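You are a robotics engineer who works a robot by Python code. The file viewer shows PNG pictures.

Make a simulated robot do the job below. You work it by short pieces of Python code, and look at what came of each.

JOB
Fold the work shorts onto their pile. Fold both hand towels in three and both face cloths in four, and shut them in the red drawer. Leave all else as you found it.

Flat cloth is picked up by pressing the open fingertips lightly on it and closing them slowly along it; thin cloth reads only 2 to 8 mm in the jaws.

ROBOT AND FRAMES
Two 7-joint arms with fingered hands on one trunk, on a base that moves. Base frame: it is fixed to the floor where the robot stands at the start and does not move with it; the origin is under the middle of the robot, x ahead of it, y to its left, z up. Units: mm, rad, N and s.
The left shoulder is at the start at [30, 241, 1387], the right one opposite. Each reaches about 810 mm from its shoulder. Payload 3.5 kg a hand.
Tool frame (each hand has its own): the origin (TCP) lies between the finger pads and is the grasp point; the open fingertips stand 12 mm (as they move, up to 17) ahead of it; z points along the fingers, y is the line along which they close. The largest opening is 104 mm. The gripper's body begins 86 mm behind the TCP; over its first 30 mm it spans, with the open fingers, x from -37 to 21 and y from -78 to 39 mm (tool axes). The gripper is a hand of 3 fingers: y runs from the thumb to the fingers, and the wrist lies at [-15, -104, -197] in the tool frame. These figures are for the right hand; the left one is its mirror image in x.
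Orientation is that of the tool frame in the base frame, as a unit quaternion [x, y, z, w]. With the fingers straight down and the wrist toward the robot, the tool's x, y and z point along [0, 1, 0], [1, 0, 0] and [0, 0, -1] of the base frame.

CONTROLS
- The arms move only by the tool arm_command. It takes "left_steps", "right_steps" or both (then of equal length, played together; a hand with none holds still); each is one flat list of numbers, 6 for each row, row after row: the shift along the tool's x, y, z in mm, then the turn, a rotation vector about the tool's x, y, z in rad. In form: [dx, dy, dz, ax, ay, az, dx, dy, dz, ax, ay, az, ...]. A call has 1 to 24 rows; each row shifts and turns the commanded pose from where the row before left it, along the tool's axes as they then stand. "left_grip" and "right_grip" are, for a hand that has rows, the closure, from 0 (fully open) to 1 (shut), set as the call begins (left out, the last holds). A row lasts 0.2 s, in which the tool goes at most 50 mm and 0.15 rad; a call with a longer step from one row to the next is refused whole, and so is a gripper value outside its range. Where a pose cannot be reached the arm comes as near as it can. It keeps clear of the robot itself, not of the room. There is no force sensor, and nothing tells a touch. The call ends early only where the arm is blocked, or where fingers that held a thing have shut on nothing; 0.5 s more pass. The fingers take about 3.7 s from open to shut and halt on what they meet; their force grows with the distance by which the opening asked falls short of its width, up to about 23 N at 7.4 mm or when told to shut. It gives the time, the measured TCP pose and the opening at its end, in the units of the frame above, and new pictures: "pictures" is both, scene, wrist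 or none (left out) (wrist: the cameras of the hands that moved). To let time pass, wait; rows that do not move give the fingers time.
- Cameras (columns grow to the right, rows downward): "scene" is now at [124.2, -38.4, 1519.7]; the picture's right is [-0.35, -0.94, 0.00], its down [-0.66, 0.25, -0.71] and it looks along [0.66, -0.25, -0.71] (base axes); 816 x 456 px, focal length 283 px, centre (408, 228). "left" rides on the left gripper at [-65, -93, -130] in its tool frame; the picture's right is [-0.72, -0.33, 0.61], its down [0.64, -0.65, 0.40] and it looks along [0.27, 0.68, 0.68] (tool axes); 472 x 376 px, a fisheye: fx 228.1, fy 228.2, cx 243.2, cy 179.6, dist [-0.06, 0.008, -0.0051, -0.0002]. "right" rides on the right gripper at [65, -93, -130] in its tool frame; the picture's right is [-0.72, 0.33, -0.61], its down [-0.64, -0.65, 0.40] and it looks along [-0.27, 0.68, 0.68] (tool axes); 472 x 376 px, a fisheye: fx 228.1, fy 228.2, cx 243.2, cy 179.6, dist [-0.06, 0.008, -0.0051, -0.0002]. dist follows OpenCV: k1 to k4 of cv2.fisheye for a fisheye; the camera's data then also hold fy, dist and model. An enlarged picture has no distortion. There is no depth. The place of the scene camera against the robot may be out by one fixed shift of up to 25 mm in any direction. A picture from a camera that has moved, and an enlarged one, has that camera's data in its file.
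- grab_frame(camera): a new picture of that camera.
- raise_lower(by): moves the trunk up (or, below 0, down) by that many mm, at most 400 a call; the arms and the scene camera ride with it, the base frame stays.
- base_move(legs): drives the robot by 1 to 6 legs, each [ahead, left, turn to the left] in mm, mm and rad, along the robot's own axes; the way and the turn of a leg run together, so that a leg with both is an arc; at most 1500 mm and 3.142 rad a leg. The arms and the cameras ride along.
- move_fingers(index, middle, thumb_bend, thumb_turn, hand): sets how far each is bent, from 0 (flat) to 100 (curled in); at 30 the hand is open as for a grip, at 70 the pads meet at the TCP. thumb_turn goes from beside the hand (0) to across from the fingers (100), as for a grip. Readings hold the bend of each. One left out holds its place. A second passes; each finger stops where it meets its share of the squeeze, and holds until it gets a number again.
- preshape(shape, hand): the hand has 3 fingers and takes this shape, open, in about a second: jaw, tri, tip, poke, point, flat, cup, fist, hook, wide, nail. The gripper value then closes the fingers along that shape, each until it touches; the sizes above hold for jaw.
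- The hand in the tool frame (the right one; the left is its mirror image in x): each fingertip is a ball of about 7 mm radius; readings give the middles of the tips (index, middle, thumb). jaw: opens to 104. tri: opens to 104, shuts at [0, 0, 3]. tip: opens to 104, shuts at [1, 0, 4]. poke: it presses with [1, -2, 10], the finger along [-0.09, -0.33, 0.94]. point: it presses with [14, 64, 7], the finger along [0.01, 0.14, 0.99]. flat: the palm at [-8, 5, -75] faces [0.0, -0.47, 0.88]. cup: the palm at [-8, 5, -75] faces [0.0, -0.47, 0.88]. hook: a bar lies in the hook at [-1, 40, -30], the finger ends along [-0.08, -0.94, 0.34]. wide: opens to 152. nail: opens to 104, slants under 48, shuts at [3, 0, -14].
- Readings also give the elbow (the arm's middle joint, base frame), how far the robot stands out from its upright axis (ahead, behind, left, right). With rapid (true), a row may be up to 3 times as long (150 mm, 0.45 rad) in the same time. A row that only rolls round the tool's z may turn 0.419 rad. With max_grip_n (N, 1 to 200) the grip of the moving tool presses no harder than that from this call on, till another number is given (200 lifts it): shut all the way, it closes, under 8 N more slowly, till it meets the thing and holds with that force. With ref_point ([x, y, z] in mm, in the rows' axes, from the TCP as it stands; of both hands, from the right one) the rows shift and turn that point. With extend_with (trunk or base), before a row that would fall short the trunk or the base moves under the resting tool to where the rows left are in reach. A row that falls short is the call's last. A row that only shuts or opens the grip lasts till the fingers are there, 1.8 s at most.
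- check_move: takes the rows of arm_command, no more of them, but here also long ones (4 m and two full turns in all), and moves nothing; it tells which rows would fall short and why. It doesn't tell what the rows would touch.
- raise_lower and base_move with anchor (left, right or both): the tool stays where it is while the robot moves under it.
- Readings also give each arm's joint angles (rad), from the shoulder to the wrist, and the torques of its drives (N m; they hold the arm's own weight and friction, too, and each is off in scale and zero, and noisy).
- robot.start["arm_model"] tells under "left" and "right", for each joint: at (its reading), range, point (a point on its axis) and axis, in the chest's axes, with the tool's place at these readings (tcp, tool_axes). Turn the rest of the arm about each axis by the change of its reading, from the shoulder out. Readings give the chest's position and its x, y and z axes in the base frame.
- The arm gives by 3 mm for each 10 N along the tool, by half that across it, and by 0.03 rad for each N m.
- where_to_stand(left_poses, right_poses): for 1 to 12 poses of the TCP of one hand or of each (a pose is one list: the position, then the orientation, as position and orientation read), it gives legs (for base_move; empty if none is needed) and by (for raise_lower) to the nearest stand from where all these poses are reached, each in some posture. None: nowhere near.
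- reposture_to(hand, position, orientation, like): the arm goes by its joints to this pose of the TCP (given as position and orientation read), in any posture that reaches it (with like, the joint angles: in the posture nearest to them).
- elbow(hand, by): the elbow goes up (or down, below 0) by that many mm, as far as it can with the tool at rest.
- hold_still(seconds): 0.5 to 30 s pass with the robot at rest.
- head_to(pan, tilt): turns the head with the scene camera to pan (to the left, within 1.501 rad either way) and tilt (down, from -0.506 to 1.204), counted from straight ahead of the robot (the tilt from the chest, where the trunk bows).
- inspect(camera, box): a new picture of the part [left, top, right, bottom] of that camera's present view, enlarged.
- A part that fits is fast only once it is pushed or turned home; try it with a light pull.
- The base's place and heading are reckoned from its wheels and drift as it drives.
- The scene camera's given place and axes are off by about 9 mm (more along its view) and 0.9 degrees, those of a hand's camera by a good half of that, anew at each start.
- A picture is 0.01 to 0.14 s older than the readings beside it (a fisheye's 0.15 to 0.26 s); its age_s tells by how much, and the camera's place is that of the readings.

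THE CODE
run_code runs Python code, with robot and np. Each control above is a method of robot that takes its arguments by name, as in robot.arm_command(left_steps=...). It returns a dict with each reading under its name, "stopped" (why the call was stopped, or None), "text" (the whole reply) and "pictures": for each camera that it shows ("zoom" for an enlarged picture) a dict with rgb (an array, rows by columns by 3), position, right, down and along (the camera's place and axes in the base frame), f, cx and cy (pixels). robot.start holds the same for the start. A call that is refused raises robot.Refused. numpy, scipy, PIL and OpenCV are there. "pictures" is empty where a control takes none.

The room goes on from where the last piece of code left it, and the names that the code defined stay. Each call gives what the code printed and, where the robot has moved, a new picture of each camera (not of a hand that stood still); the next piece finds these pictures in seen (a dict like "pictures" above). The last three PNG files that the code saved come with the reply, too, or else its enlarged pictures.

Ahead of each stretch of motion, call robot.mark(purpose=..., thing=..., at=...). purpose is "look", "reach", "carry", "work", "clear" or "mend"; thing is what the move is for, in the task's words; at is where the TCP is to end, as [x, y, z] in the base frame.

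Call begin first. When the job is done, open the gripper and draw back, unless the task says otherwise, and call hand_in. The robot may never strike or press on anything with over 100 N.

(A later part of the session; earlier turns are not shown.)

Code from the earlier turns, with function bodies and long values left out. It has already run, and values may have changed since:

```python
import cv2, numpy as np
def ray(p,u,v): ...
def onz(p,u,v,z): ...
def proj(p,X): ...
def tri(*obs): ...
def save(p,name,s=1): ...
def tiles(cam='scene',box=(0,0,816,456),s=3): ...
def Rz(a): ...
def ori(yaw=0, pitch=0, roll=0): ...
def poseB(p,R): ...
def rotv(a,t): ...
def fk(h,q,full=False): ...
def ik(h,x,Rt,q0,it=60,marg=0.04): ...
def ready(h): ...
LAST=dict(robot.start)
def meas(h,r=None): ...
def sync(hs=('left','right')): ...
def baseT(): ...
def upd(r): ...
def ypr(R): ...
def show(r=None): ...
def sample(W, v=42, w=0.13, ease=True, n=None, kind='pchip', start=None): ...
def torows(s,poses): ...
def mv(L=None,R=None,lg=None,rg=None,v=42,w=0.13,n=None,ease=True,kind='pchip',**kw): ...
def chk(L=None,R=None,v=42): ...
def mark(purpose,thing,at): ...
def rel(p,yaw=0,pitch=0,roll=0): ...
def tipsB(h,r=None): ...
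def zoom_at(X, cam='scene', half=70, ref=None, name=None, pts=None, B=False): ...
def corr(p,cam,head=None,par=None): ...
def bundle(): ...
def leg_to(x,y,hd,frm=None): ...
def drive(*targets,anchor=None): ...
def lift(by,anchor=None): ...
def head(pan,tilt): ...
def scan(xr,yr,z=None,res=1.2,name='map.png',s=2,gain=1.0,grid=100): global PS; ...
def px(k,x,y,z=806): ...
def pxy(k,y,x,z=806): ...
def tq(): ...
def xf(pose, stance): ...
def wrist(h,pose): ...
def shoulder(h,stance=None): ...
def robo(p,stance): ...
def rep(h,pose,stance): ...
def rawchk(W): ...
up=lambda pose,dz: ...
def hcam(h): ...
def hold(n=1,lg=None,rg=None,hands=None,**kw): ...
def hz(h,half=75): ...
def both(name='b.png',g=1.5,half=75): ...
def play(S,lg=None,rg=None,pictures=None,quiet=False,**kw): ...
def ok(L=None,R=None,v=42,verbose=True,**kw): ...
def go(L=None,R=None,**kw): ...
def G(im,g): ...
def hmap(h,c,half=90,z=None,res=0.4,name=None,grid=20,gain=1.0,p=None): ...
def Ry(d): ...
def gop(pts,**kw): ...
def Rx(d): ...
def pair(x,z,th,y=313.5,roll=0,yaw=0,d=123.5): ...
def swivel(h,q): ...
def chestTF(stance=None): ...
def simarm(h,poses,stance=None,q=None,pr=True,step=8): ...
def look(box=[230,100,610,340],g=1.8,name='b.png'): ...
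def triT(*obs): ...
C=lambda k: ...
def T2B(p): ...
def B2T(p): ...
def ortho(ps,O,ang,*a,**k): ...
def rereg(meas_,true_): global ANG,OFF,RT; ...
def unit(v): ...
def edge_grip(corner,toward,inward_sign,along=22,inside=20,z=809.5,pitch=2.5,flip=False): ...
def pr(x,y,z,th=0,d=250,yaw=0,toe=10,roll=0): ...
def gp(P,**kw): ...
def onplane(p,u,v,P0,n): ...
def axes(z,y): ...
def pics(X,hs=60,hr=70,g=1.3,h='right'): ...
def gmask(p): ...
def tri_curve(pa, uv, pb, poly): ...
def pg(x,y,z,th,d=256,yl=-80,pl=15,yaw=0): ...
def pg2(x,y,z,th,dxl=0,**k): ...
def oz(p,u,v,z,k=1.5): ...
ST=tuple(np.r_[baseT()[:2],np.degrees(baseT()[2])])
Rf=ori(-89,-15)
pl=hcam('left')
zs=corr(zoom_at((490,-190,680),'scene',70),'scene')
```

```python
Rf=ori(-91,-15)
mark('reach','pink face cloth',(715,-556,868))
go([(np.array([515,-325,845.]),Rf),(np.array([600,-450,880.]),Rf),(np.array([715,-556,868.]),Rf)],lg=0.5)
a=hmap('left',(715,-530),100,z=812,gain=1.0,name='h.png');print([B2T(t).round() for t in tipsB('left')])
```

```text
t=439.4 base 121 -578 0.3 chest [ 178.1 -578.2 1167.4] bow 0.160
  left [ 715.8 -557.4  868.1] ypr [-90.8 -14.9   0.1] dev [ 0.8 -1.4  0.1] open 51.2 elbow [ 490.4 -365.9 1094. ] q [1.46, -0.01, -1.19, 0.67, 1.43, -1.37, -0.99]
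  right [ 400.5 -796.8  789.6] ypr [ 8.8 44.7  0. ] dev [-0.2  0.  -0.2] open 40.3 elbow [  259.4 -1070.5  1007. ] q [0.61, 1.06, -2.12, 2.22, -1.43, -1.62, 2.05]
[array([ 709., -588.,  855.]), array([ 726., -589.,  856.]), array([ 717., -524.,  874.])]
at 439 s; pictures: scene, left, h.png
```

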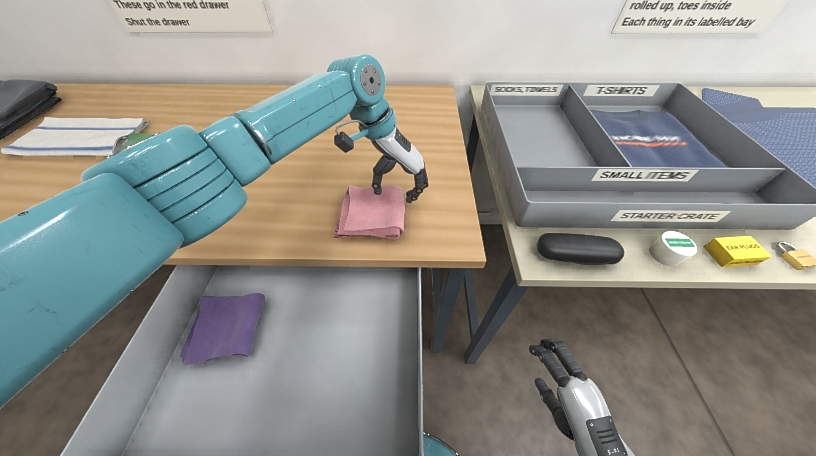

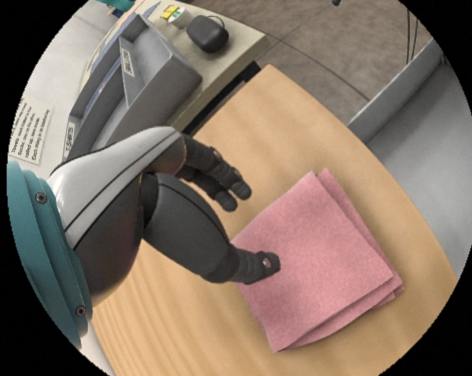

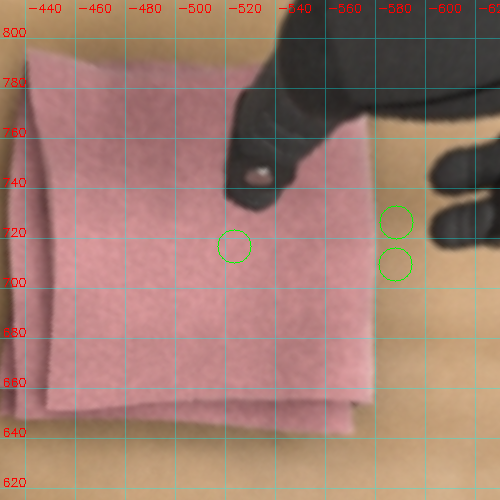

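```python
Rf=ori(-90,-15)
mark('reach','pink face cloth',(714,-557,818))
go([(np.array([714,-558,840.]),Rf),(np.array([714,-557,818.5]),Rf)],v=22,quiet=True)
go([(np.array([714,-556,815.5]),Rf)],n=10,lg=1,max_grip_n=18)
b=hz('left',70);print(LAST['left_fingertips'])
mark('carry','pink face cloth',(700,-500,950))
go([(np.array([714,-549,862.]),Rf)],v=16)
c=hz('left',70);save(G(np.hstack([b,c]),1.0),'b.png')
zs=zoom_at((705,-520,830),'scene',50);save(G(zs['rgb'],1.0),'s.png',1.3)
```

```text
t=444.9 base 121 -578 0.3 chest [ 177.7 -578.4 1167. ] bow 0.160
  left [ 714.9 -558.2  818.4] ypr [-90.2 -14.9   0.2] dev [ 0.9 -2.2  2.9] open 0.0 elbow [ 485.1 -379.8 1081. ] q [1.43, -0.05, -1.33, 0.55, 1.53, -1.24, -1.08]
  right [ 400.2 -797.   789.6] ypr [ 8.8 44.8 -0. ] dev [-0.5 -0.2 -0.2] open 40.3 elbow [  259.4 -1070.5  1007. ] q [0.61, 1.07, -2.12, 2.22, -1.43, -1.62, 2.05]
[[-5.8, 0.5, 3.9], [10.6, 2.5, 5.6], [0.3, -20.5, 4.2]]
t=446.1 base 121 -578 0.3 chest [ 178.2 -578.2 1167.3] bow 0.161
  left [ 714.6 -549.9  861.6] ypr [-90.3 -14.9   0.2] dev [ 0.6 -0.9 -0.4] open 0.0 elbow [ 492.5 -352.2 1101. ] q [1.5, 0.04, -1.36, 0.72, 1.59, -1.3, -0.97]
  right [ 400.6 -796.8  789.6] ypr [ 8.9 44.8 -0.1] dev [-0.1 -0.  -0.2] open 40.3 elbow [  259.4 -1070.5  1007. ] q [0.61, 1.07, -2.12, 2.22, -1.43, -1.62, 2.05]
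at 446 s; pictures: scene, left, b.png, s.png
```

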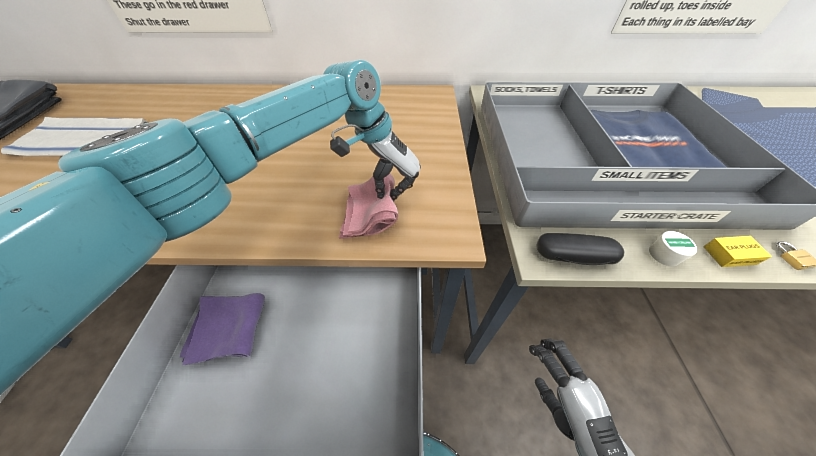

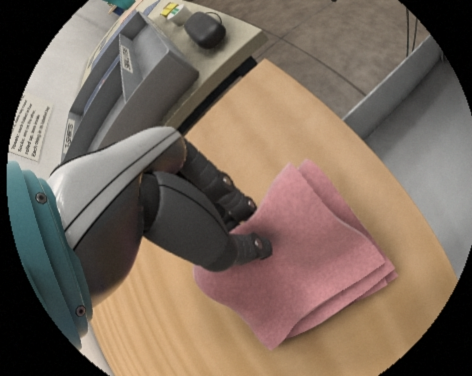

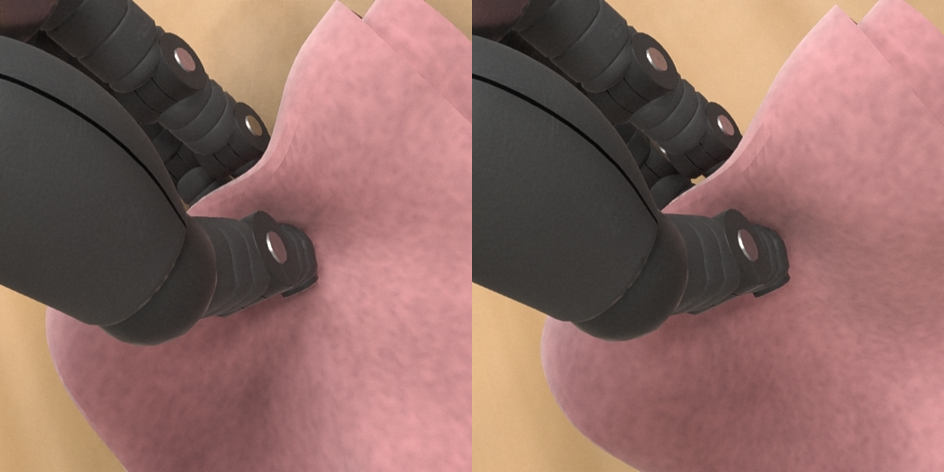

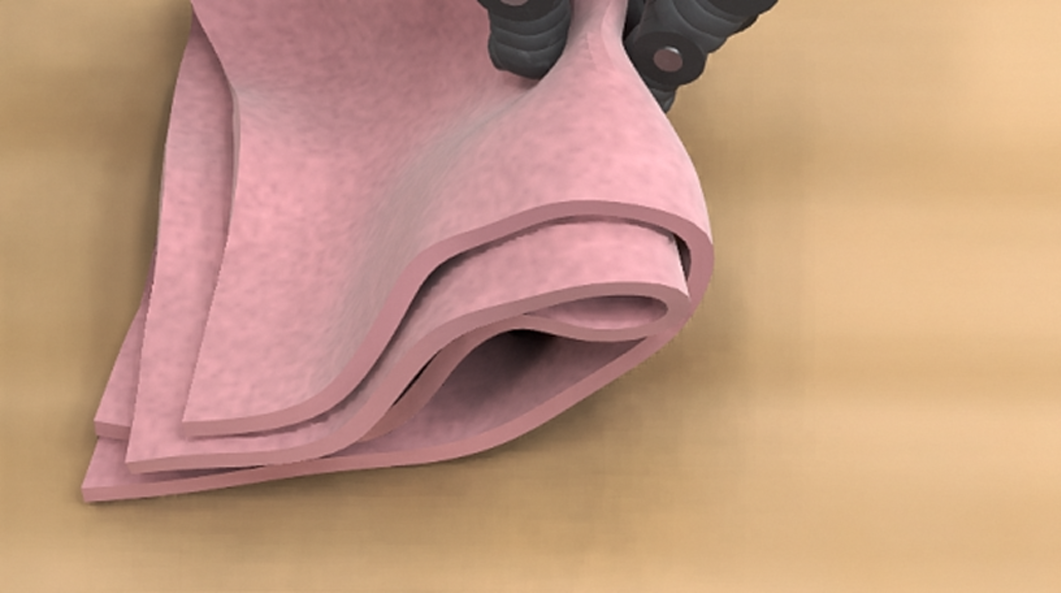

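```python
Lp=[(np.array([712,-520,918.]),Rf),(np.array([675,-490,953.]),Rf),(np.array([580,-420,950.]),Rf),(np.array([485,-320,895.]),Rf),(np.array([400,-215,845.]),Rf),(np.array([353,-160,822.]),Rf)]
Lq=[(np.array([352,-152,795.]),Rf),(np.array([352,-190,772.]),Rf),(np.array([352,-232,730.]),Rf),(np.array([352,-255,690.]),Rf)]
simarm('left',Lp+Lq,ST);print(ok(Lp+Lq,None))
```

```text
l [ 712. -520.  918.] err 0 elbow [ 496. -313. 1124.] wrist [ 727. -470. 1136.] sw 78 [1.58, 0.17, -1.34, 0.9, 1.62, -1.39, -0.89]
l [ 675. -490.  953.] err 0 elbow [ 486. -253. 1133.] wrist [ 690. -440. 1171.] sw 78 [1.6, 0.37, -1.31, 1.25, 1.64, -1.44, -0.72]
l [ 580. -420.  950.] err 0 elbow [ 430. -149. 1123.] wrist [ 595. -370. 1168.] sw 79 [1.52, 0.76, -1.29, 1.83, 1.66, -1.41, -0.54]
l [ 485. -320.  895.] err 0 elbow [ 314.  -61. 1122.] wrist [ 500. -270. 1113.] sw 85 [1.33, 1.23, -1.3, 2.2, 1.63, -1.25, -0.67]
l [ 400. -215.  845.] err 0 elbow [ 192.  -35. 1171.] wrist [ 415. -165. 1063.] sw 100 [1.15, 1.68, -1.43, 2.28, 1.69, -0.99, -1.1]
l [ 353. -160.  822.] err 0 elbow [ 149.  -40. 1199.] wrist [ 368. -110. 1040.] sw 110 [1.09, 1.86, -1.56, 2.22, 1.78, -0.87, -1.42]
l [ 352. -152.  795.] err 0 elbow [ 160.  -38. 1190.] wrist [ 367. -102. 1013.] sw 113 [1.06, 1.81, -1.61, 2.15, 1.77, -0.81, -1.47]
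l [ 352. -190.  772.] err 0 elbow [ 182.  -35. 1172.] wrist [ 367. -140.  990.] sw 114 [1.02, 1.71, -1.65, 2.21, 1.59, -0.72, -1.26]
l [ 352. -232.  730.] err 0 elbow [ 219.  -37. 1136.] wrist [ 367. -182.  948.] sw 114 [0.97, 1.54, -1.71, 2.19, 1.33, -0.63, -0.99]
l [ 352. -255.  690.] err 0 elbow [ 246.  -45. 1102.] wrist [ 367. -205.  908.] sw 115 [0.91, 1.4, -1.75, 2.12, 1.16, -0.57, -0.83]
True
at 446 s; pictures: scene
```

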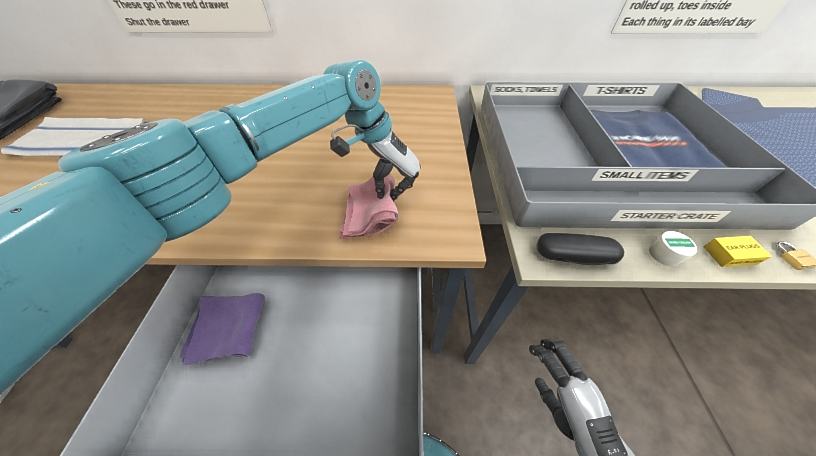

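```python
mark('carry','pink face cloth',(353,-160,822))
go(Lp,v=36)
zs=corr(zoom_at((380,-170,760),'scene',110),'scene');save(G(zs['rgb'],1.2),'s.png',1.3)
pl=hcam('left');save(G(pl['rgb'],1.2),'l.png',2)
```

```text
t=450.1 base 121 -578 0.3 chest [ 178.  -578.3 1167.8] bow 0.160
  left [ 353.9 -160.7  821.6] ypr [-90.2 -14.8   0.2] dev [ 0.9 -0.7 -0.4] open 0.0 elbow [ 148.5  -40.5 1197. ] q [1.13, 1.85, -1.59, 2.22, 1.78, -0.88, -1.42]
  right [ 400.5 -796.9  789.6] ypr [ 8.8 44.7  0. ] dev [-0.2 -0.1 -0.2] open 40.3 elbow [  259.4 -1070.5  1007. ] q [0.61, 1.06, -2.12, 2.22, -1.43, -1.62, 2.05]
at 450 s; pictures: scene, left, s.png, l.png
```

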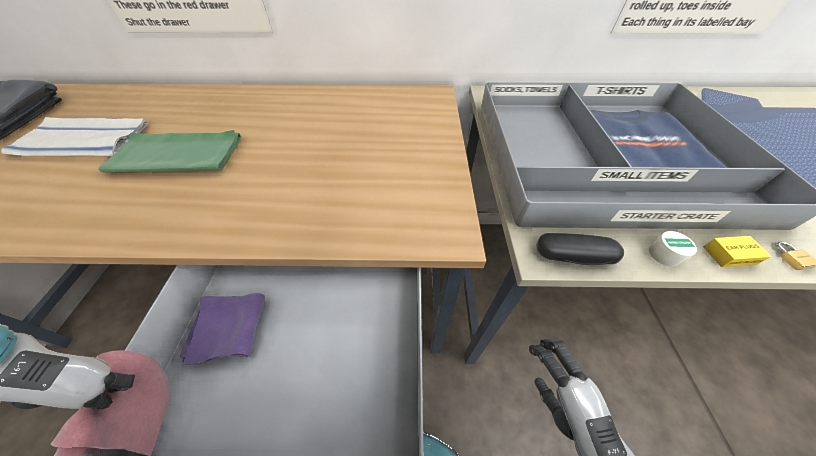

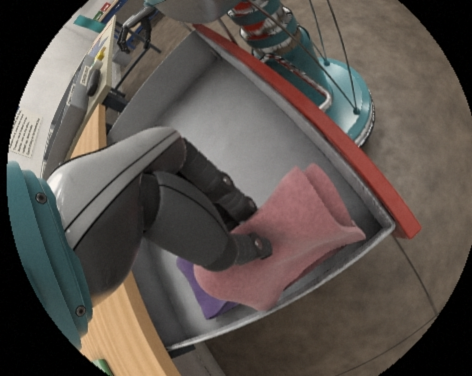

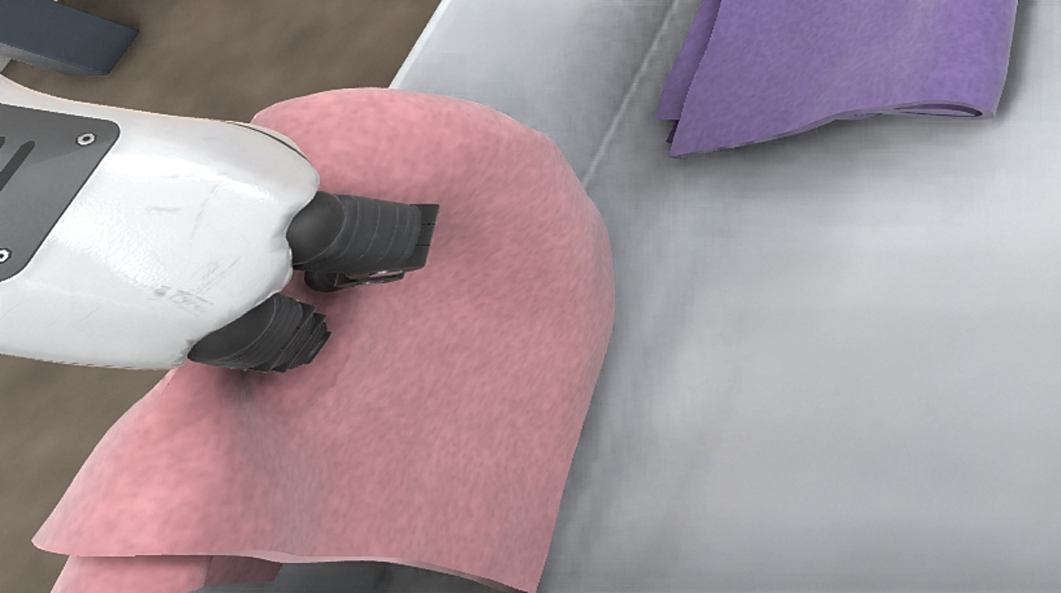

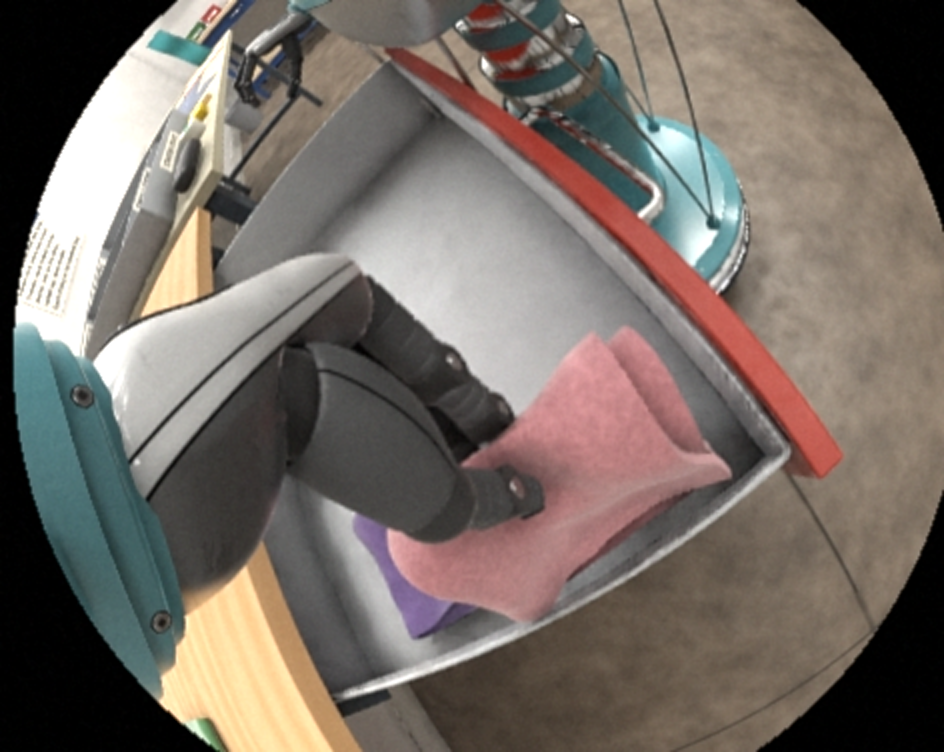

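```python
mark('carry','pink face cloth',(352,-255,680))
go([(np.array([352,-157,797.]),Rf),(np.array([352,-194,772.]),Rf),(np.array([352,-236,730.]),Rf),(np.array([352,-260,688.]),Rf)],v=24)
zs=corr(zoom_at((370,-200,680),'scene',70),'scene');save(G(zs['rgb'],1.2),'s.png',1.3)
hmap('left',(370,-200),130,z=668,res=0.4,gain=1.2,name='h.png');
```

```text
t=452.6 base 121 -578 0.3 chest [ 178.  -578.3 1167.8] bow 0.160
  left [ 353.2 -260.9  687.8] ypr [-90.2 -15.    0. ] dev [ 1.2 -0.9 -0.2] open 0.0 elbow [ 248.9  -47.2 1098. ] q [0.9, 1.38, -1.74, 2.11, 1.14, -0.57, -0.8]
  right [ 400.6 -796.8  789.6] ypr [ 8.8 44.7  0. ] dev [-0.1 -0.  -0.2] open 40.3 elbow [  259.4 -1070.5  1007. ] q [0.61, 1.06, -2.12, 2.22, -1.43, -1.62, 2.05]
at 453 s; pictures: scene, left, s.png, h.png
```

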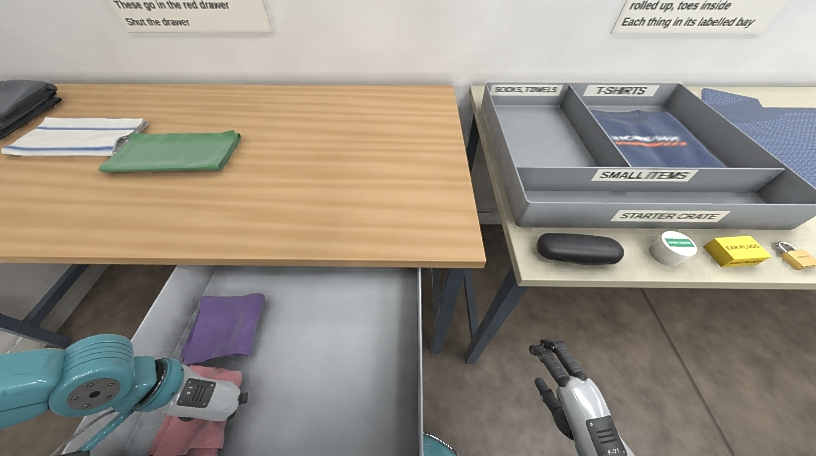

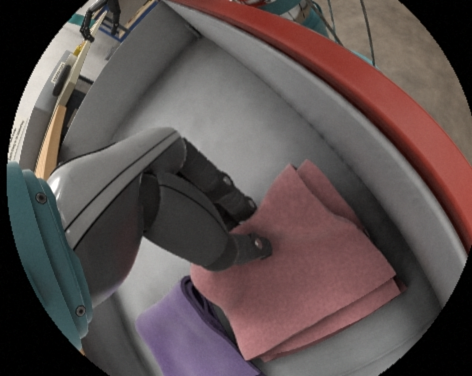

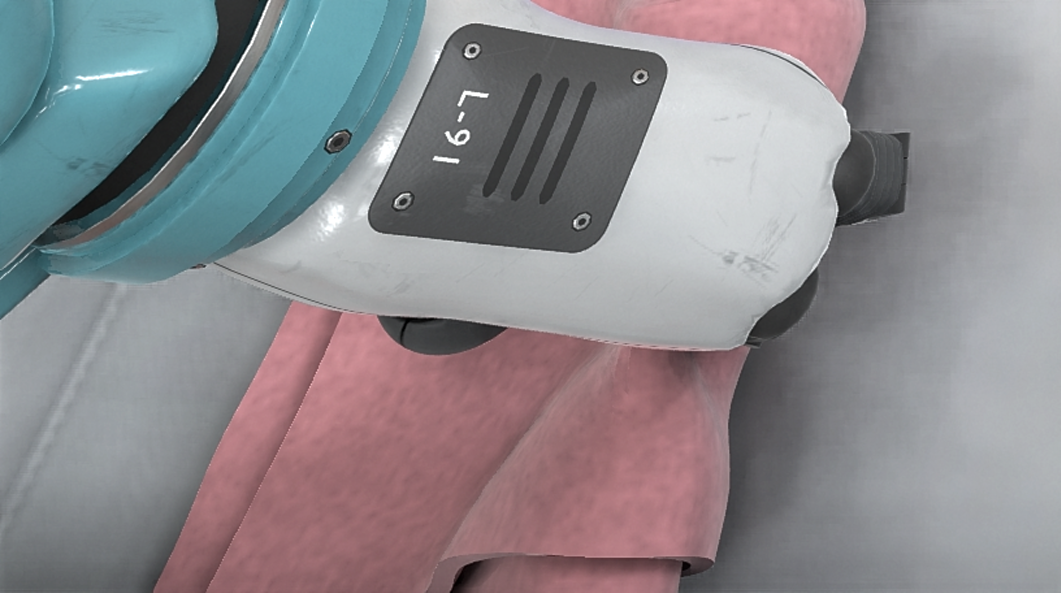

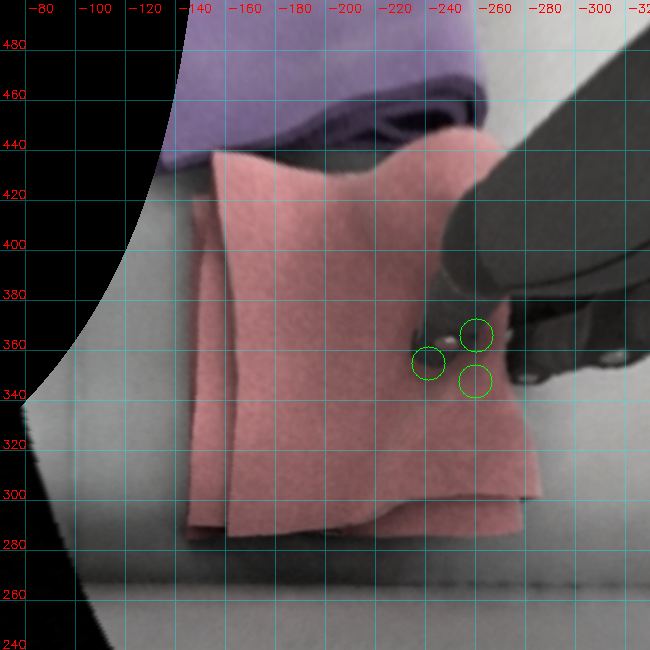

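```python
go([(np.array([351,-260,677.]),Rf),(np.array([344,-230,675.]),Rf)],v=12,quiet=True)
mark('clear','pink face cloth',(350,-275,770))
go([(np.array([344,-243,678.]),Rf)],n=6,lg=0.52,quiet=True)
go([(np.array([346,-255,700.]),Rf),(np.array([365,-275,780.]),Rf)],v=25)
hmap('left',(430,-200),190,z=668,res=0.45,gain=1.2,name='h.png');
scan((780,1150),(-160,560),z=818,res=0.7,name='map.png',grid=20,s=4)
```

```text
t=457.1 base 121 -578 0.3 chest [ 178.  -578.3 1167.8] bow 0.160
  left [ 365.8 -276.8  780.7] ypr [-90.3 -14.9   0.2] dev [ 0.8 -1.8  0.7] open 50.5 elbow [ 226.9  -37.6 1136. ] q [1.01, 1.52, -1.58, 2.37, 1.27, -0.81, -0.76]
  right [ 400.5 -796.8  789.5] ypr [ 8.8 44.7  0. ] dev [-0.2  0.  -0.3] open 40.3 elbow [  259.4 -1070.5  1007. ] q [0.61, 1.06, -2.12, 2.22, -1.43, -1.62, 2.05]
at 457 s; pictures: scene, left, h.png, map.png
```

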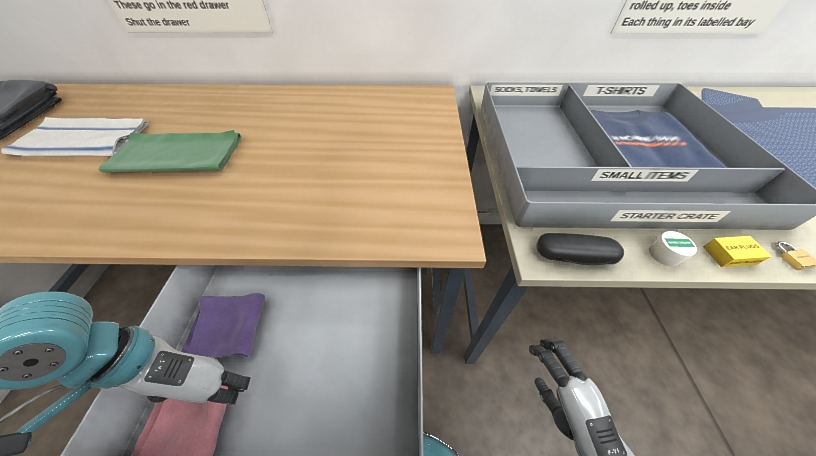

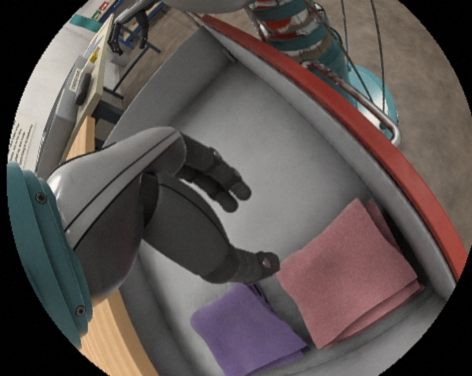

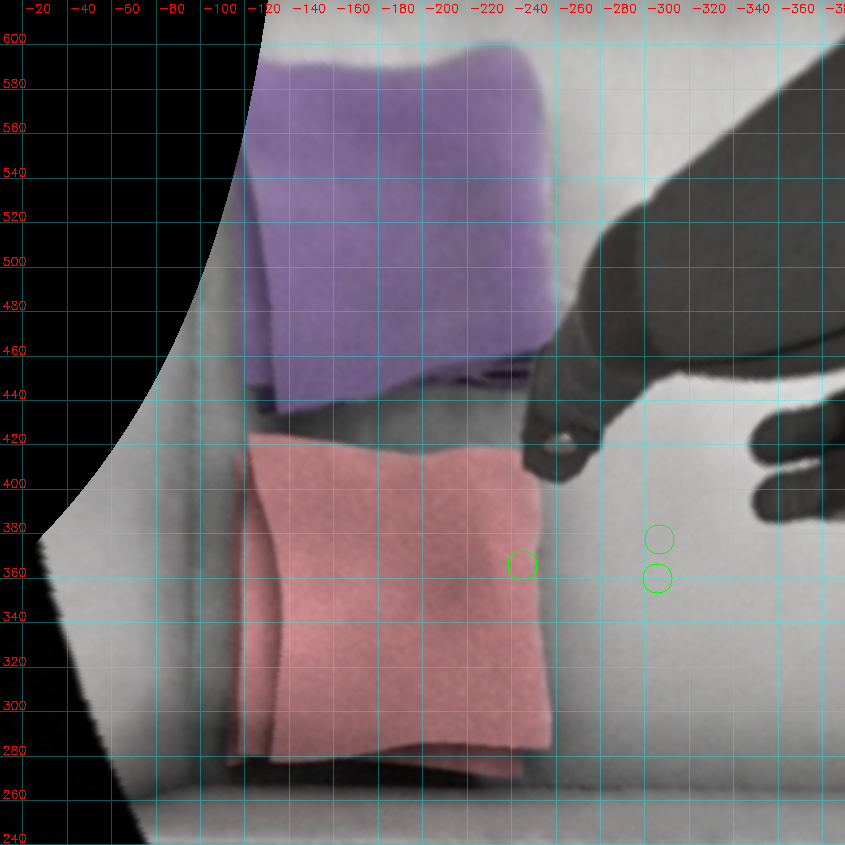

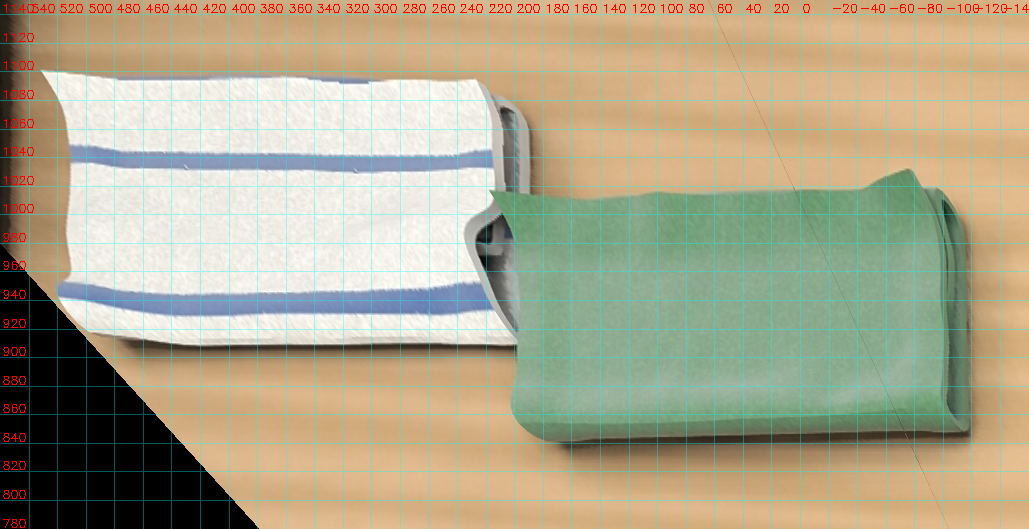

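```python
SG=(380,135,0)
pg=pr(995,52,950,-10,190,1.5)
L1,R1=xf(pg[0],SG),xf(pg[1],SG)
Lp=[(np.array([470,-320,850.]),ori(-72,-10)),(np.array([610,-440,915.]),ori(-40,-8)),L1]
Rp=[(np.array([510,-790,850.]),ori(9,52)),(np.array([635,-770,905.]),ori(10,32)),R1]
ST=tuple(np.r_[baseT()[:2],np.degrees(baseT()[2])])
simarm('left',Lp,ST);simarm('right',Rp,ST);print(ok(Lp,Rp))
zs=zoom_at((1000,220,815),'scene',35);save(G(zs['rgb'],1.0),'s.png',1.3)
```

```text
l [ 470. -320.  850.] err 0 elbow [ 278.  -49. 1122.] wrist [ 463. -250. 1062.] sw 91 [1.21, 1.35, -1.4, 2.27, 1.45, -0.94, -0.4]
l [ 610. -440.  915.] err 0 elbow [ 418. -141. 1100.] wrist [ 561. -380. 1125.] sw 80 [1.42, 0.79, -1.31, 1.97, 1.16, -1.22, 0.46]
l [ 733. -562.  950.] err 0 elbow [ 496. -313. 1126.] wrist [ 668. -531. 1162.] sw 78 [1.58, 0.17, -1.33, 1.21, 1.01, -1.39, 0.88]
r [ 510. -790.  850.] err 0 elbow [  292. -1077.  1037.] wrist [ 295. -839.  889.] sw 108 [0.85, 1.11, -1.98, 2.29, -1.26, -1.45, 2.03]
r [ 635. -770.  905.] err 0 elbow [  354. -1070.  1096.] wrist [ 447. -818. 1017.] sw 95 [1.34, 1.08, -1.74, 2.3, -0.2, -1.08, 1.66]
r [ 739. -752.  950.] err 0 elbow [ 462. -967. 1183.] wrist [ 676. -787. 1162.] sw 97 [1.82, 0.61, -1.72, 1.42, 1.39, -1.09, 0.68]
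True
at 457 s; pictures: scene, s.png
```

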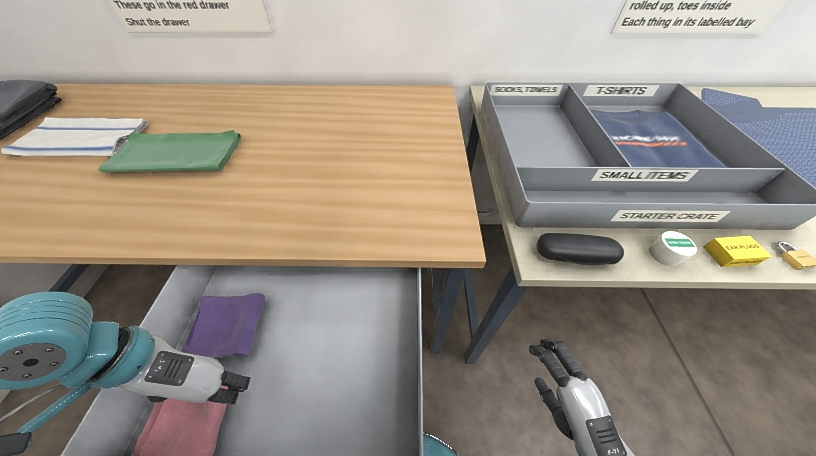

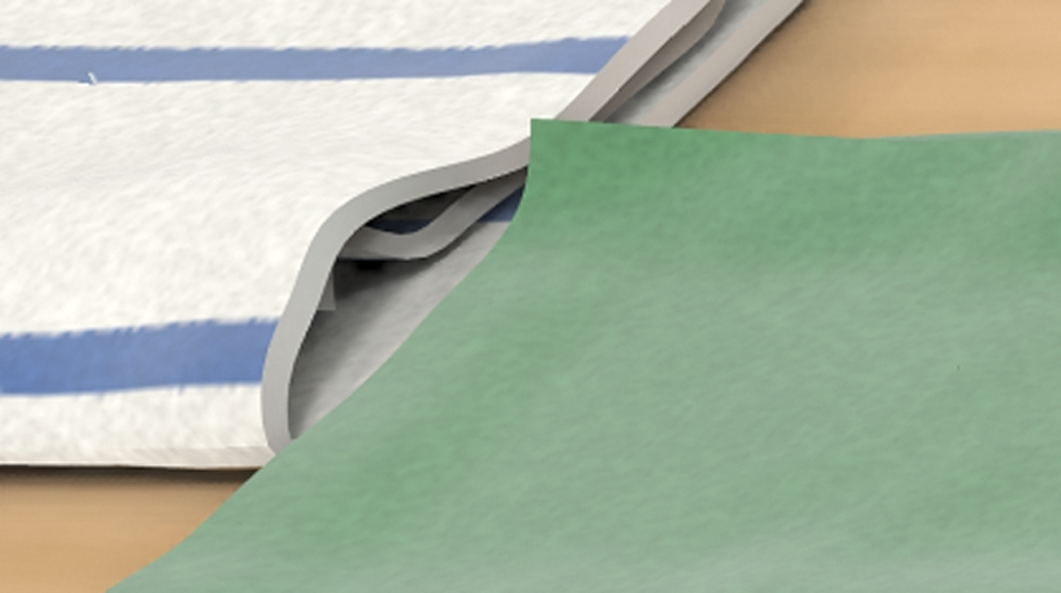

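```python
mark('reach','green hand towel',pg[0][0])
go(Lp,Rp,lg=0.54,rg=0.54)
drive((15,-520,0),(15,110,0),SG)
scan((560,1150),(-300,560),z=816,res=0.8,name='map.png',grid=50,s=3)
```

```text
t=460.6 base 121 -578 0.3 chest [ 178.2 -578.2 1167.2] bow 0.161
  left [ 734.2 -564.1  949.8] ypr [ -8.3 -10.   -1.6] dev [ 0.9 -1.8 -0.2] open 47.9 elbow [ 496.8 -313.9 1136. ] q [1.62, 0.17, -1.4, 1.2, 1.07, -1.35, 0.9]
  right [ 739.4 -752.7  950. ] ypr [ 11.8 -10.1   1.8] dev [ 0.1 -0.5  0. ] open 47.5 elbow [ 462.6 -966.8 1180. ] q [1.8, 0.61, -1.7, 1.41, 1.38, -1.1, 0.68]
t=467.1 base 393 129 -0.7 chest [ 449.7  123.7 1167.2] bow 0.161
  left [1005.5  128.   949.6] ypr [-9.5 -9.9 -1.6] dev [0. 0. 0.] open 47.9 elbow [ 772.9  382.6 1136. ] q [1.62, 0.17, -1.4, 1.2, 1.07, -1.35, 0.9]
  right [1007.5  -60.3  949.8] ypr [ 10.7 -10.    1.9] dev [0. 0. 0.] open 47.5 elbow [ 727.  -270.6 1180. ] q [1.8, 0.61, -1.69, 1.42, 1.38, -1.1, 0.68]
at 467 s; pictures: scene, right, left, map.png
```

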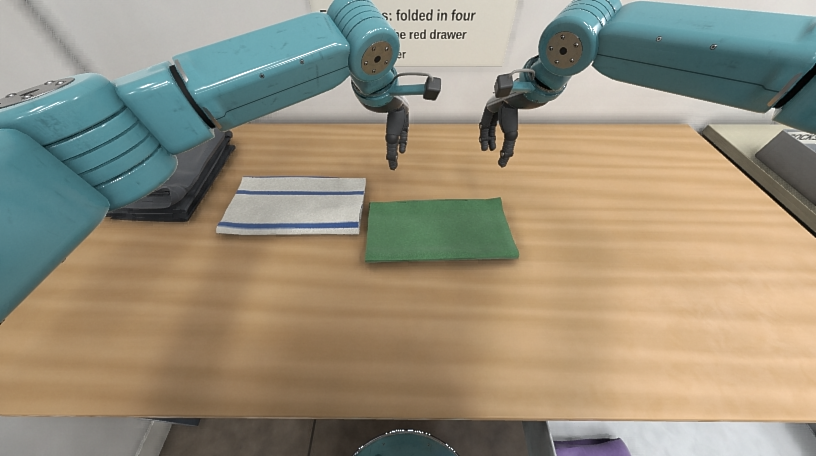

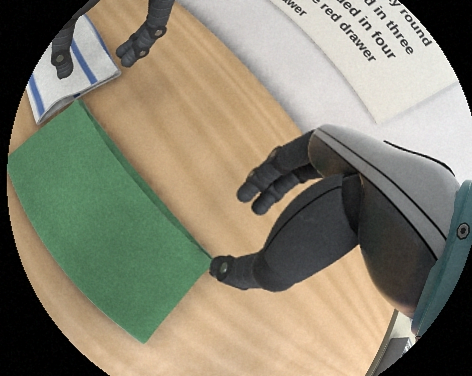

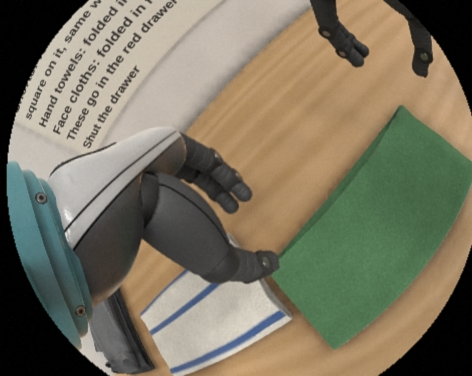

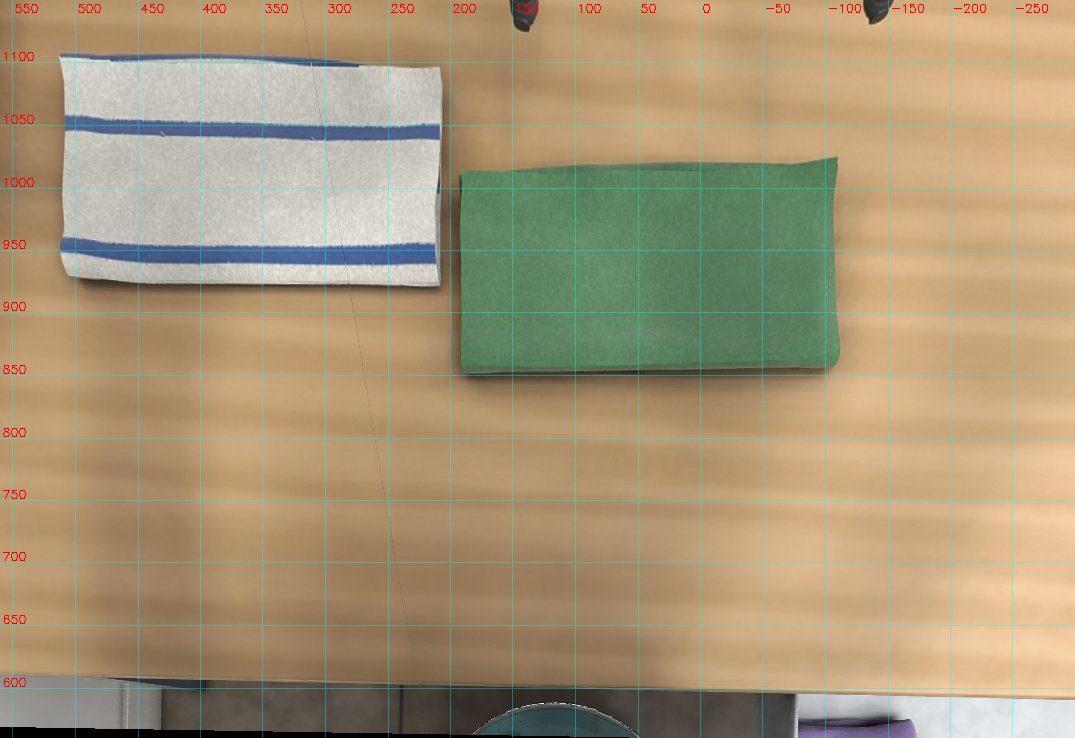

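```python
mark('reach','green hand towel',(998,137,865))
gp([pr(999,42,866,-12,190,1.0,toe=6)])
a=hmap('left',(990,137),80,z=812,gain=1.4);b=hmap('right',(990,-53),80,z=812,gain=1.4)
save(np.hstack([a,b]),'h.png',1.3)
zl=zoom_at((1010,215,815),'left',45);save(G(zl['rgb'],1.3),'l.png',1.5)
zr=zoom_at((1000,200,815),'right',40);save(G(zr['rgb'],1.3),'r.png',1.5)
```

```text
t=468.9 base 394 129 -0.7 chest [ 449.7  123.8 1167.2] bow 0.161
  left [996.7 136.9 866.2] ypr [ -5.4 -11.7  -1.5] dev [-0.6 -0.1  0.2] open 47.9 elbow [ 765.8  384.1 1092. ] q [1.48, 0.17, -1.44, 1.19, 0.96, -1.28, 0.99]
  right [1000.5  -52.8  866.2] ypr [  7.4 -11.9   1.1] dev [-0.2  0.2  0.2] open 47.5 elbow [ 733.5 -257.3 1139. ] q [1.66, 0.56, -1.73, 1.38, 1.24, -1.02, 0.8]
at 469 s; pictures: scene, right, left, h.png, l.png, r.png
```

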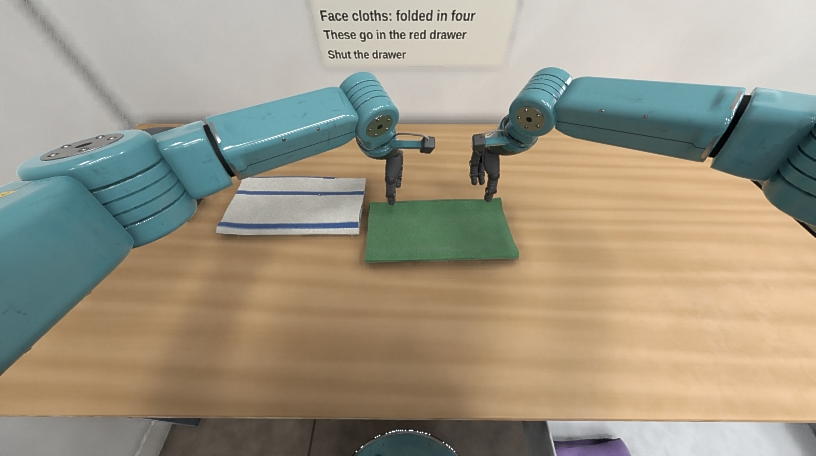

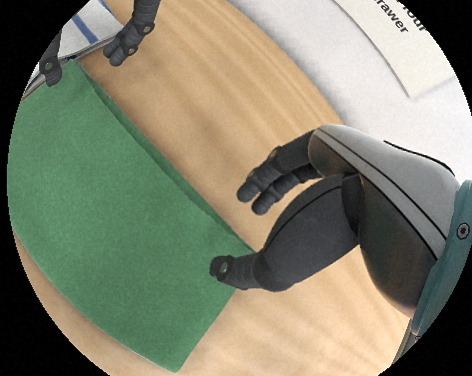

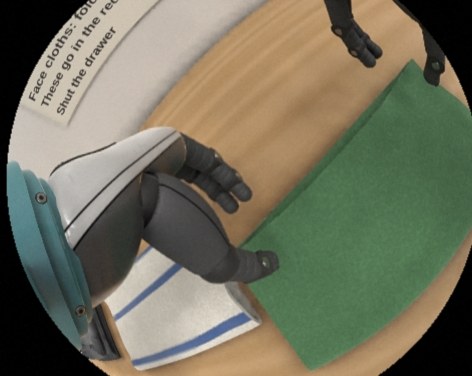

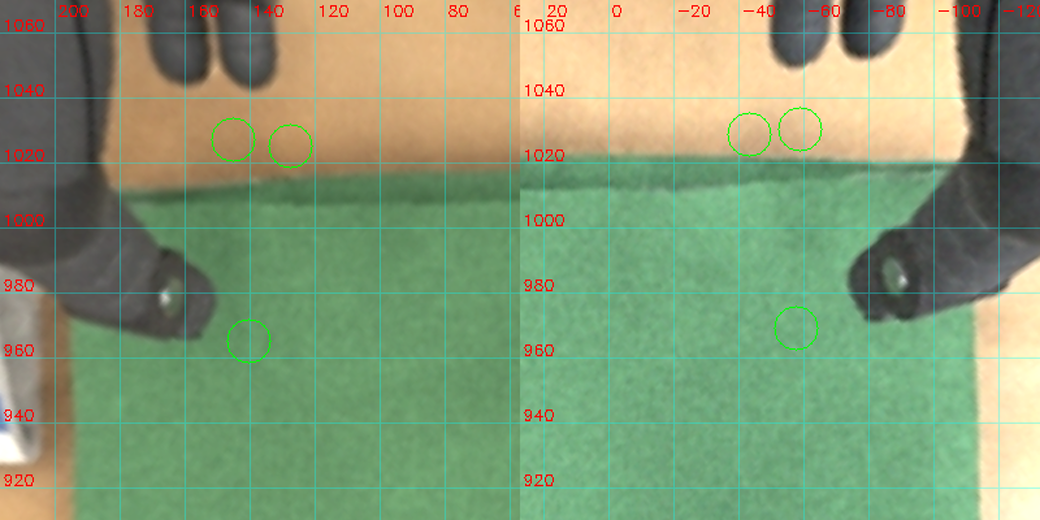

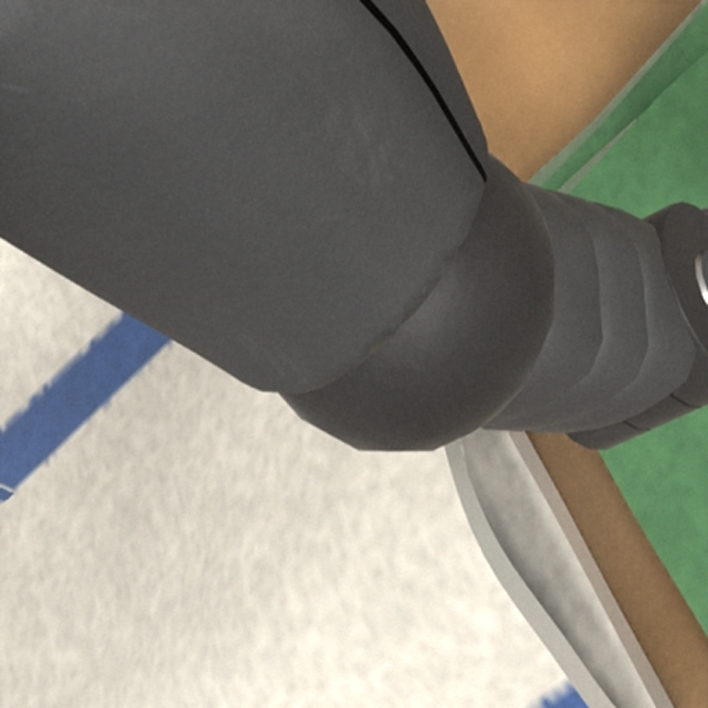

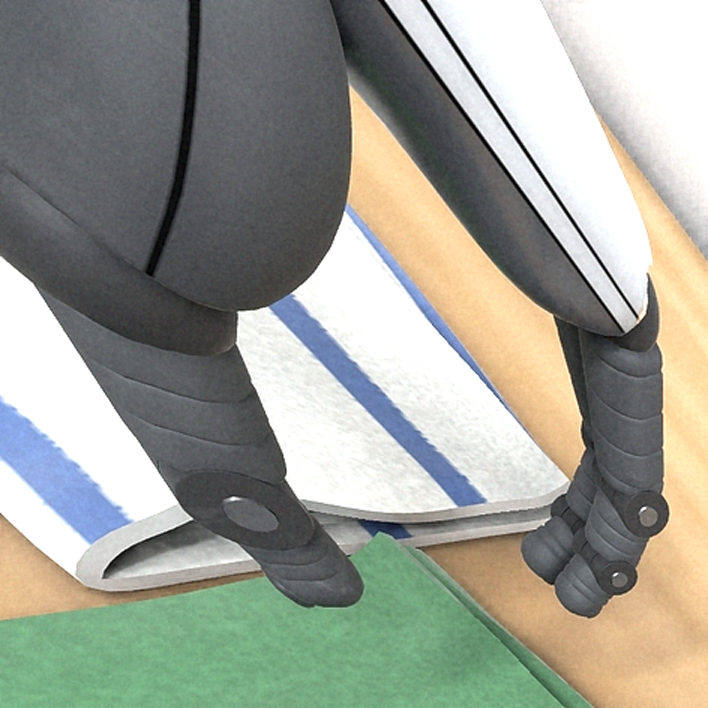

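```python
mark('reach','green hand towel',(997,137,816))
gp([pr(1000.5,42,840,-12,190,1.8,toe=6),pr(1000,42,816.5,-12,190,1.8,toe=6)],v=22,quiet=True)
gp([pr(999,42,814,-12,190,1.8,toe=6)],n=10,lg=1,rg=1,max_grip_n=18)
print(LAST['left_fingertips'],LAST['right_fingertips'])
mark('carry','green hand towel',(985,137,870))
gp([pr(988,42,870,-12,191,1.8,toe=6)],v=16)
both('b.png',1.4,100)
zs=zoom_at((950,42,830),'scene',100);save(G(zs['rgb'],1.3),'s.png',1.3)
```

```text
t=474.7 base 394 129 -0.7 chest [ 449.2  123.8 1167.6] bow 0.160
  left [995.3 135.5 816.9] ypr [ -4.5 -11.7  -1.5] dev [-0.8 -1.5  2.9] open 0.0 elbow [ 760.6  375.6 1071. ] q [1.41, 0.14, -1.49, 1.11, 0.91, -1.18, 1.01]
  right [1003.3  -52.6  817.9] ypr [  7.9 -11.7   1.3] dev [1.3 0.4 3.9] open 0.0 elbow [ 735.8 -246.7 1116. ] q [1.58, 0.52, -1.77, 1.29, 1.21, -0.92, 0.79]
[[-4.4, 3.2, 3.9], [12.7, 1.7, 4.3], [1.4, -16.0, 3.0]] [[7.5, 1.5, 3.3], [-14.2, 2.6, 4.4], [1.2, -16.1, 4.9]]
t=476.2 base 394 129 -0.7 chest [ 450.   123.9 1166.5] bow 0.161
  left [982.9 136.6 870.6] ypr [ -4.6 -11.7  -1.4] dev [-2.1 -0.8  0.6] open 0.0 elbow [ 765.3  393.6 1092. ] q [1.48, 0.2, -1.44, 1.28, 0.95, -1.32, 1.05]
  right [990.4 -53.2 869.7] ypr [  7.9 -11.8   1.3] dev [-0.6  0.2 -0.3] open 0.0 elbow [ 730.1 -265.1 1145. ] q [1.69, 0.59, -1.76, 1.44, 1.25, -1.02, 0.84]
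at 476 s; pictures: scene, right, left, b.png, s.png
```

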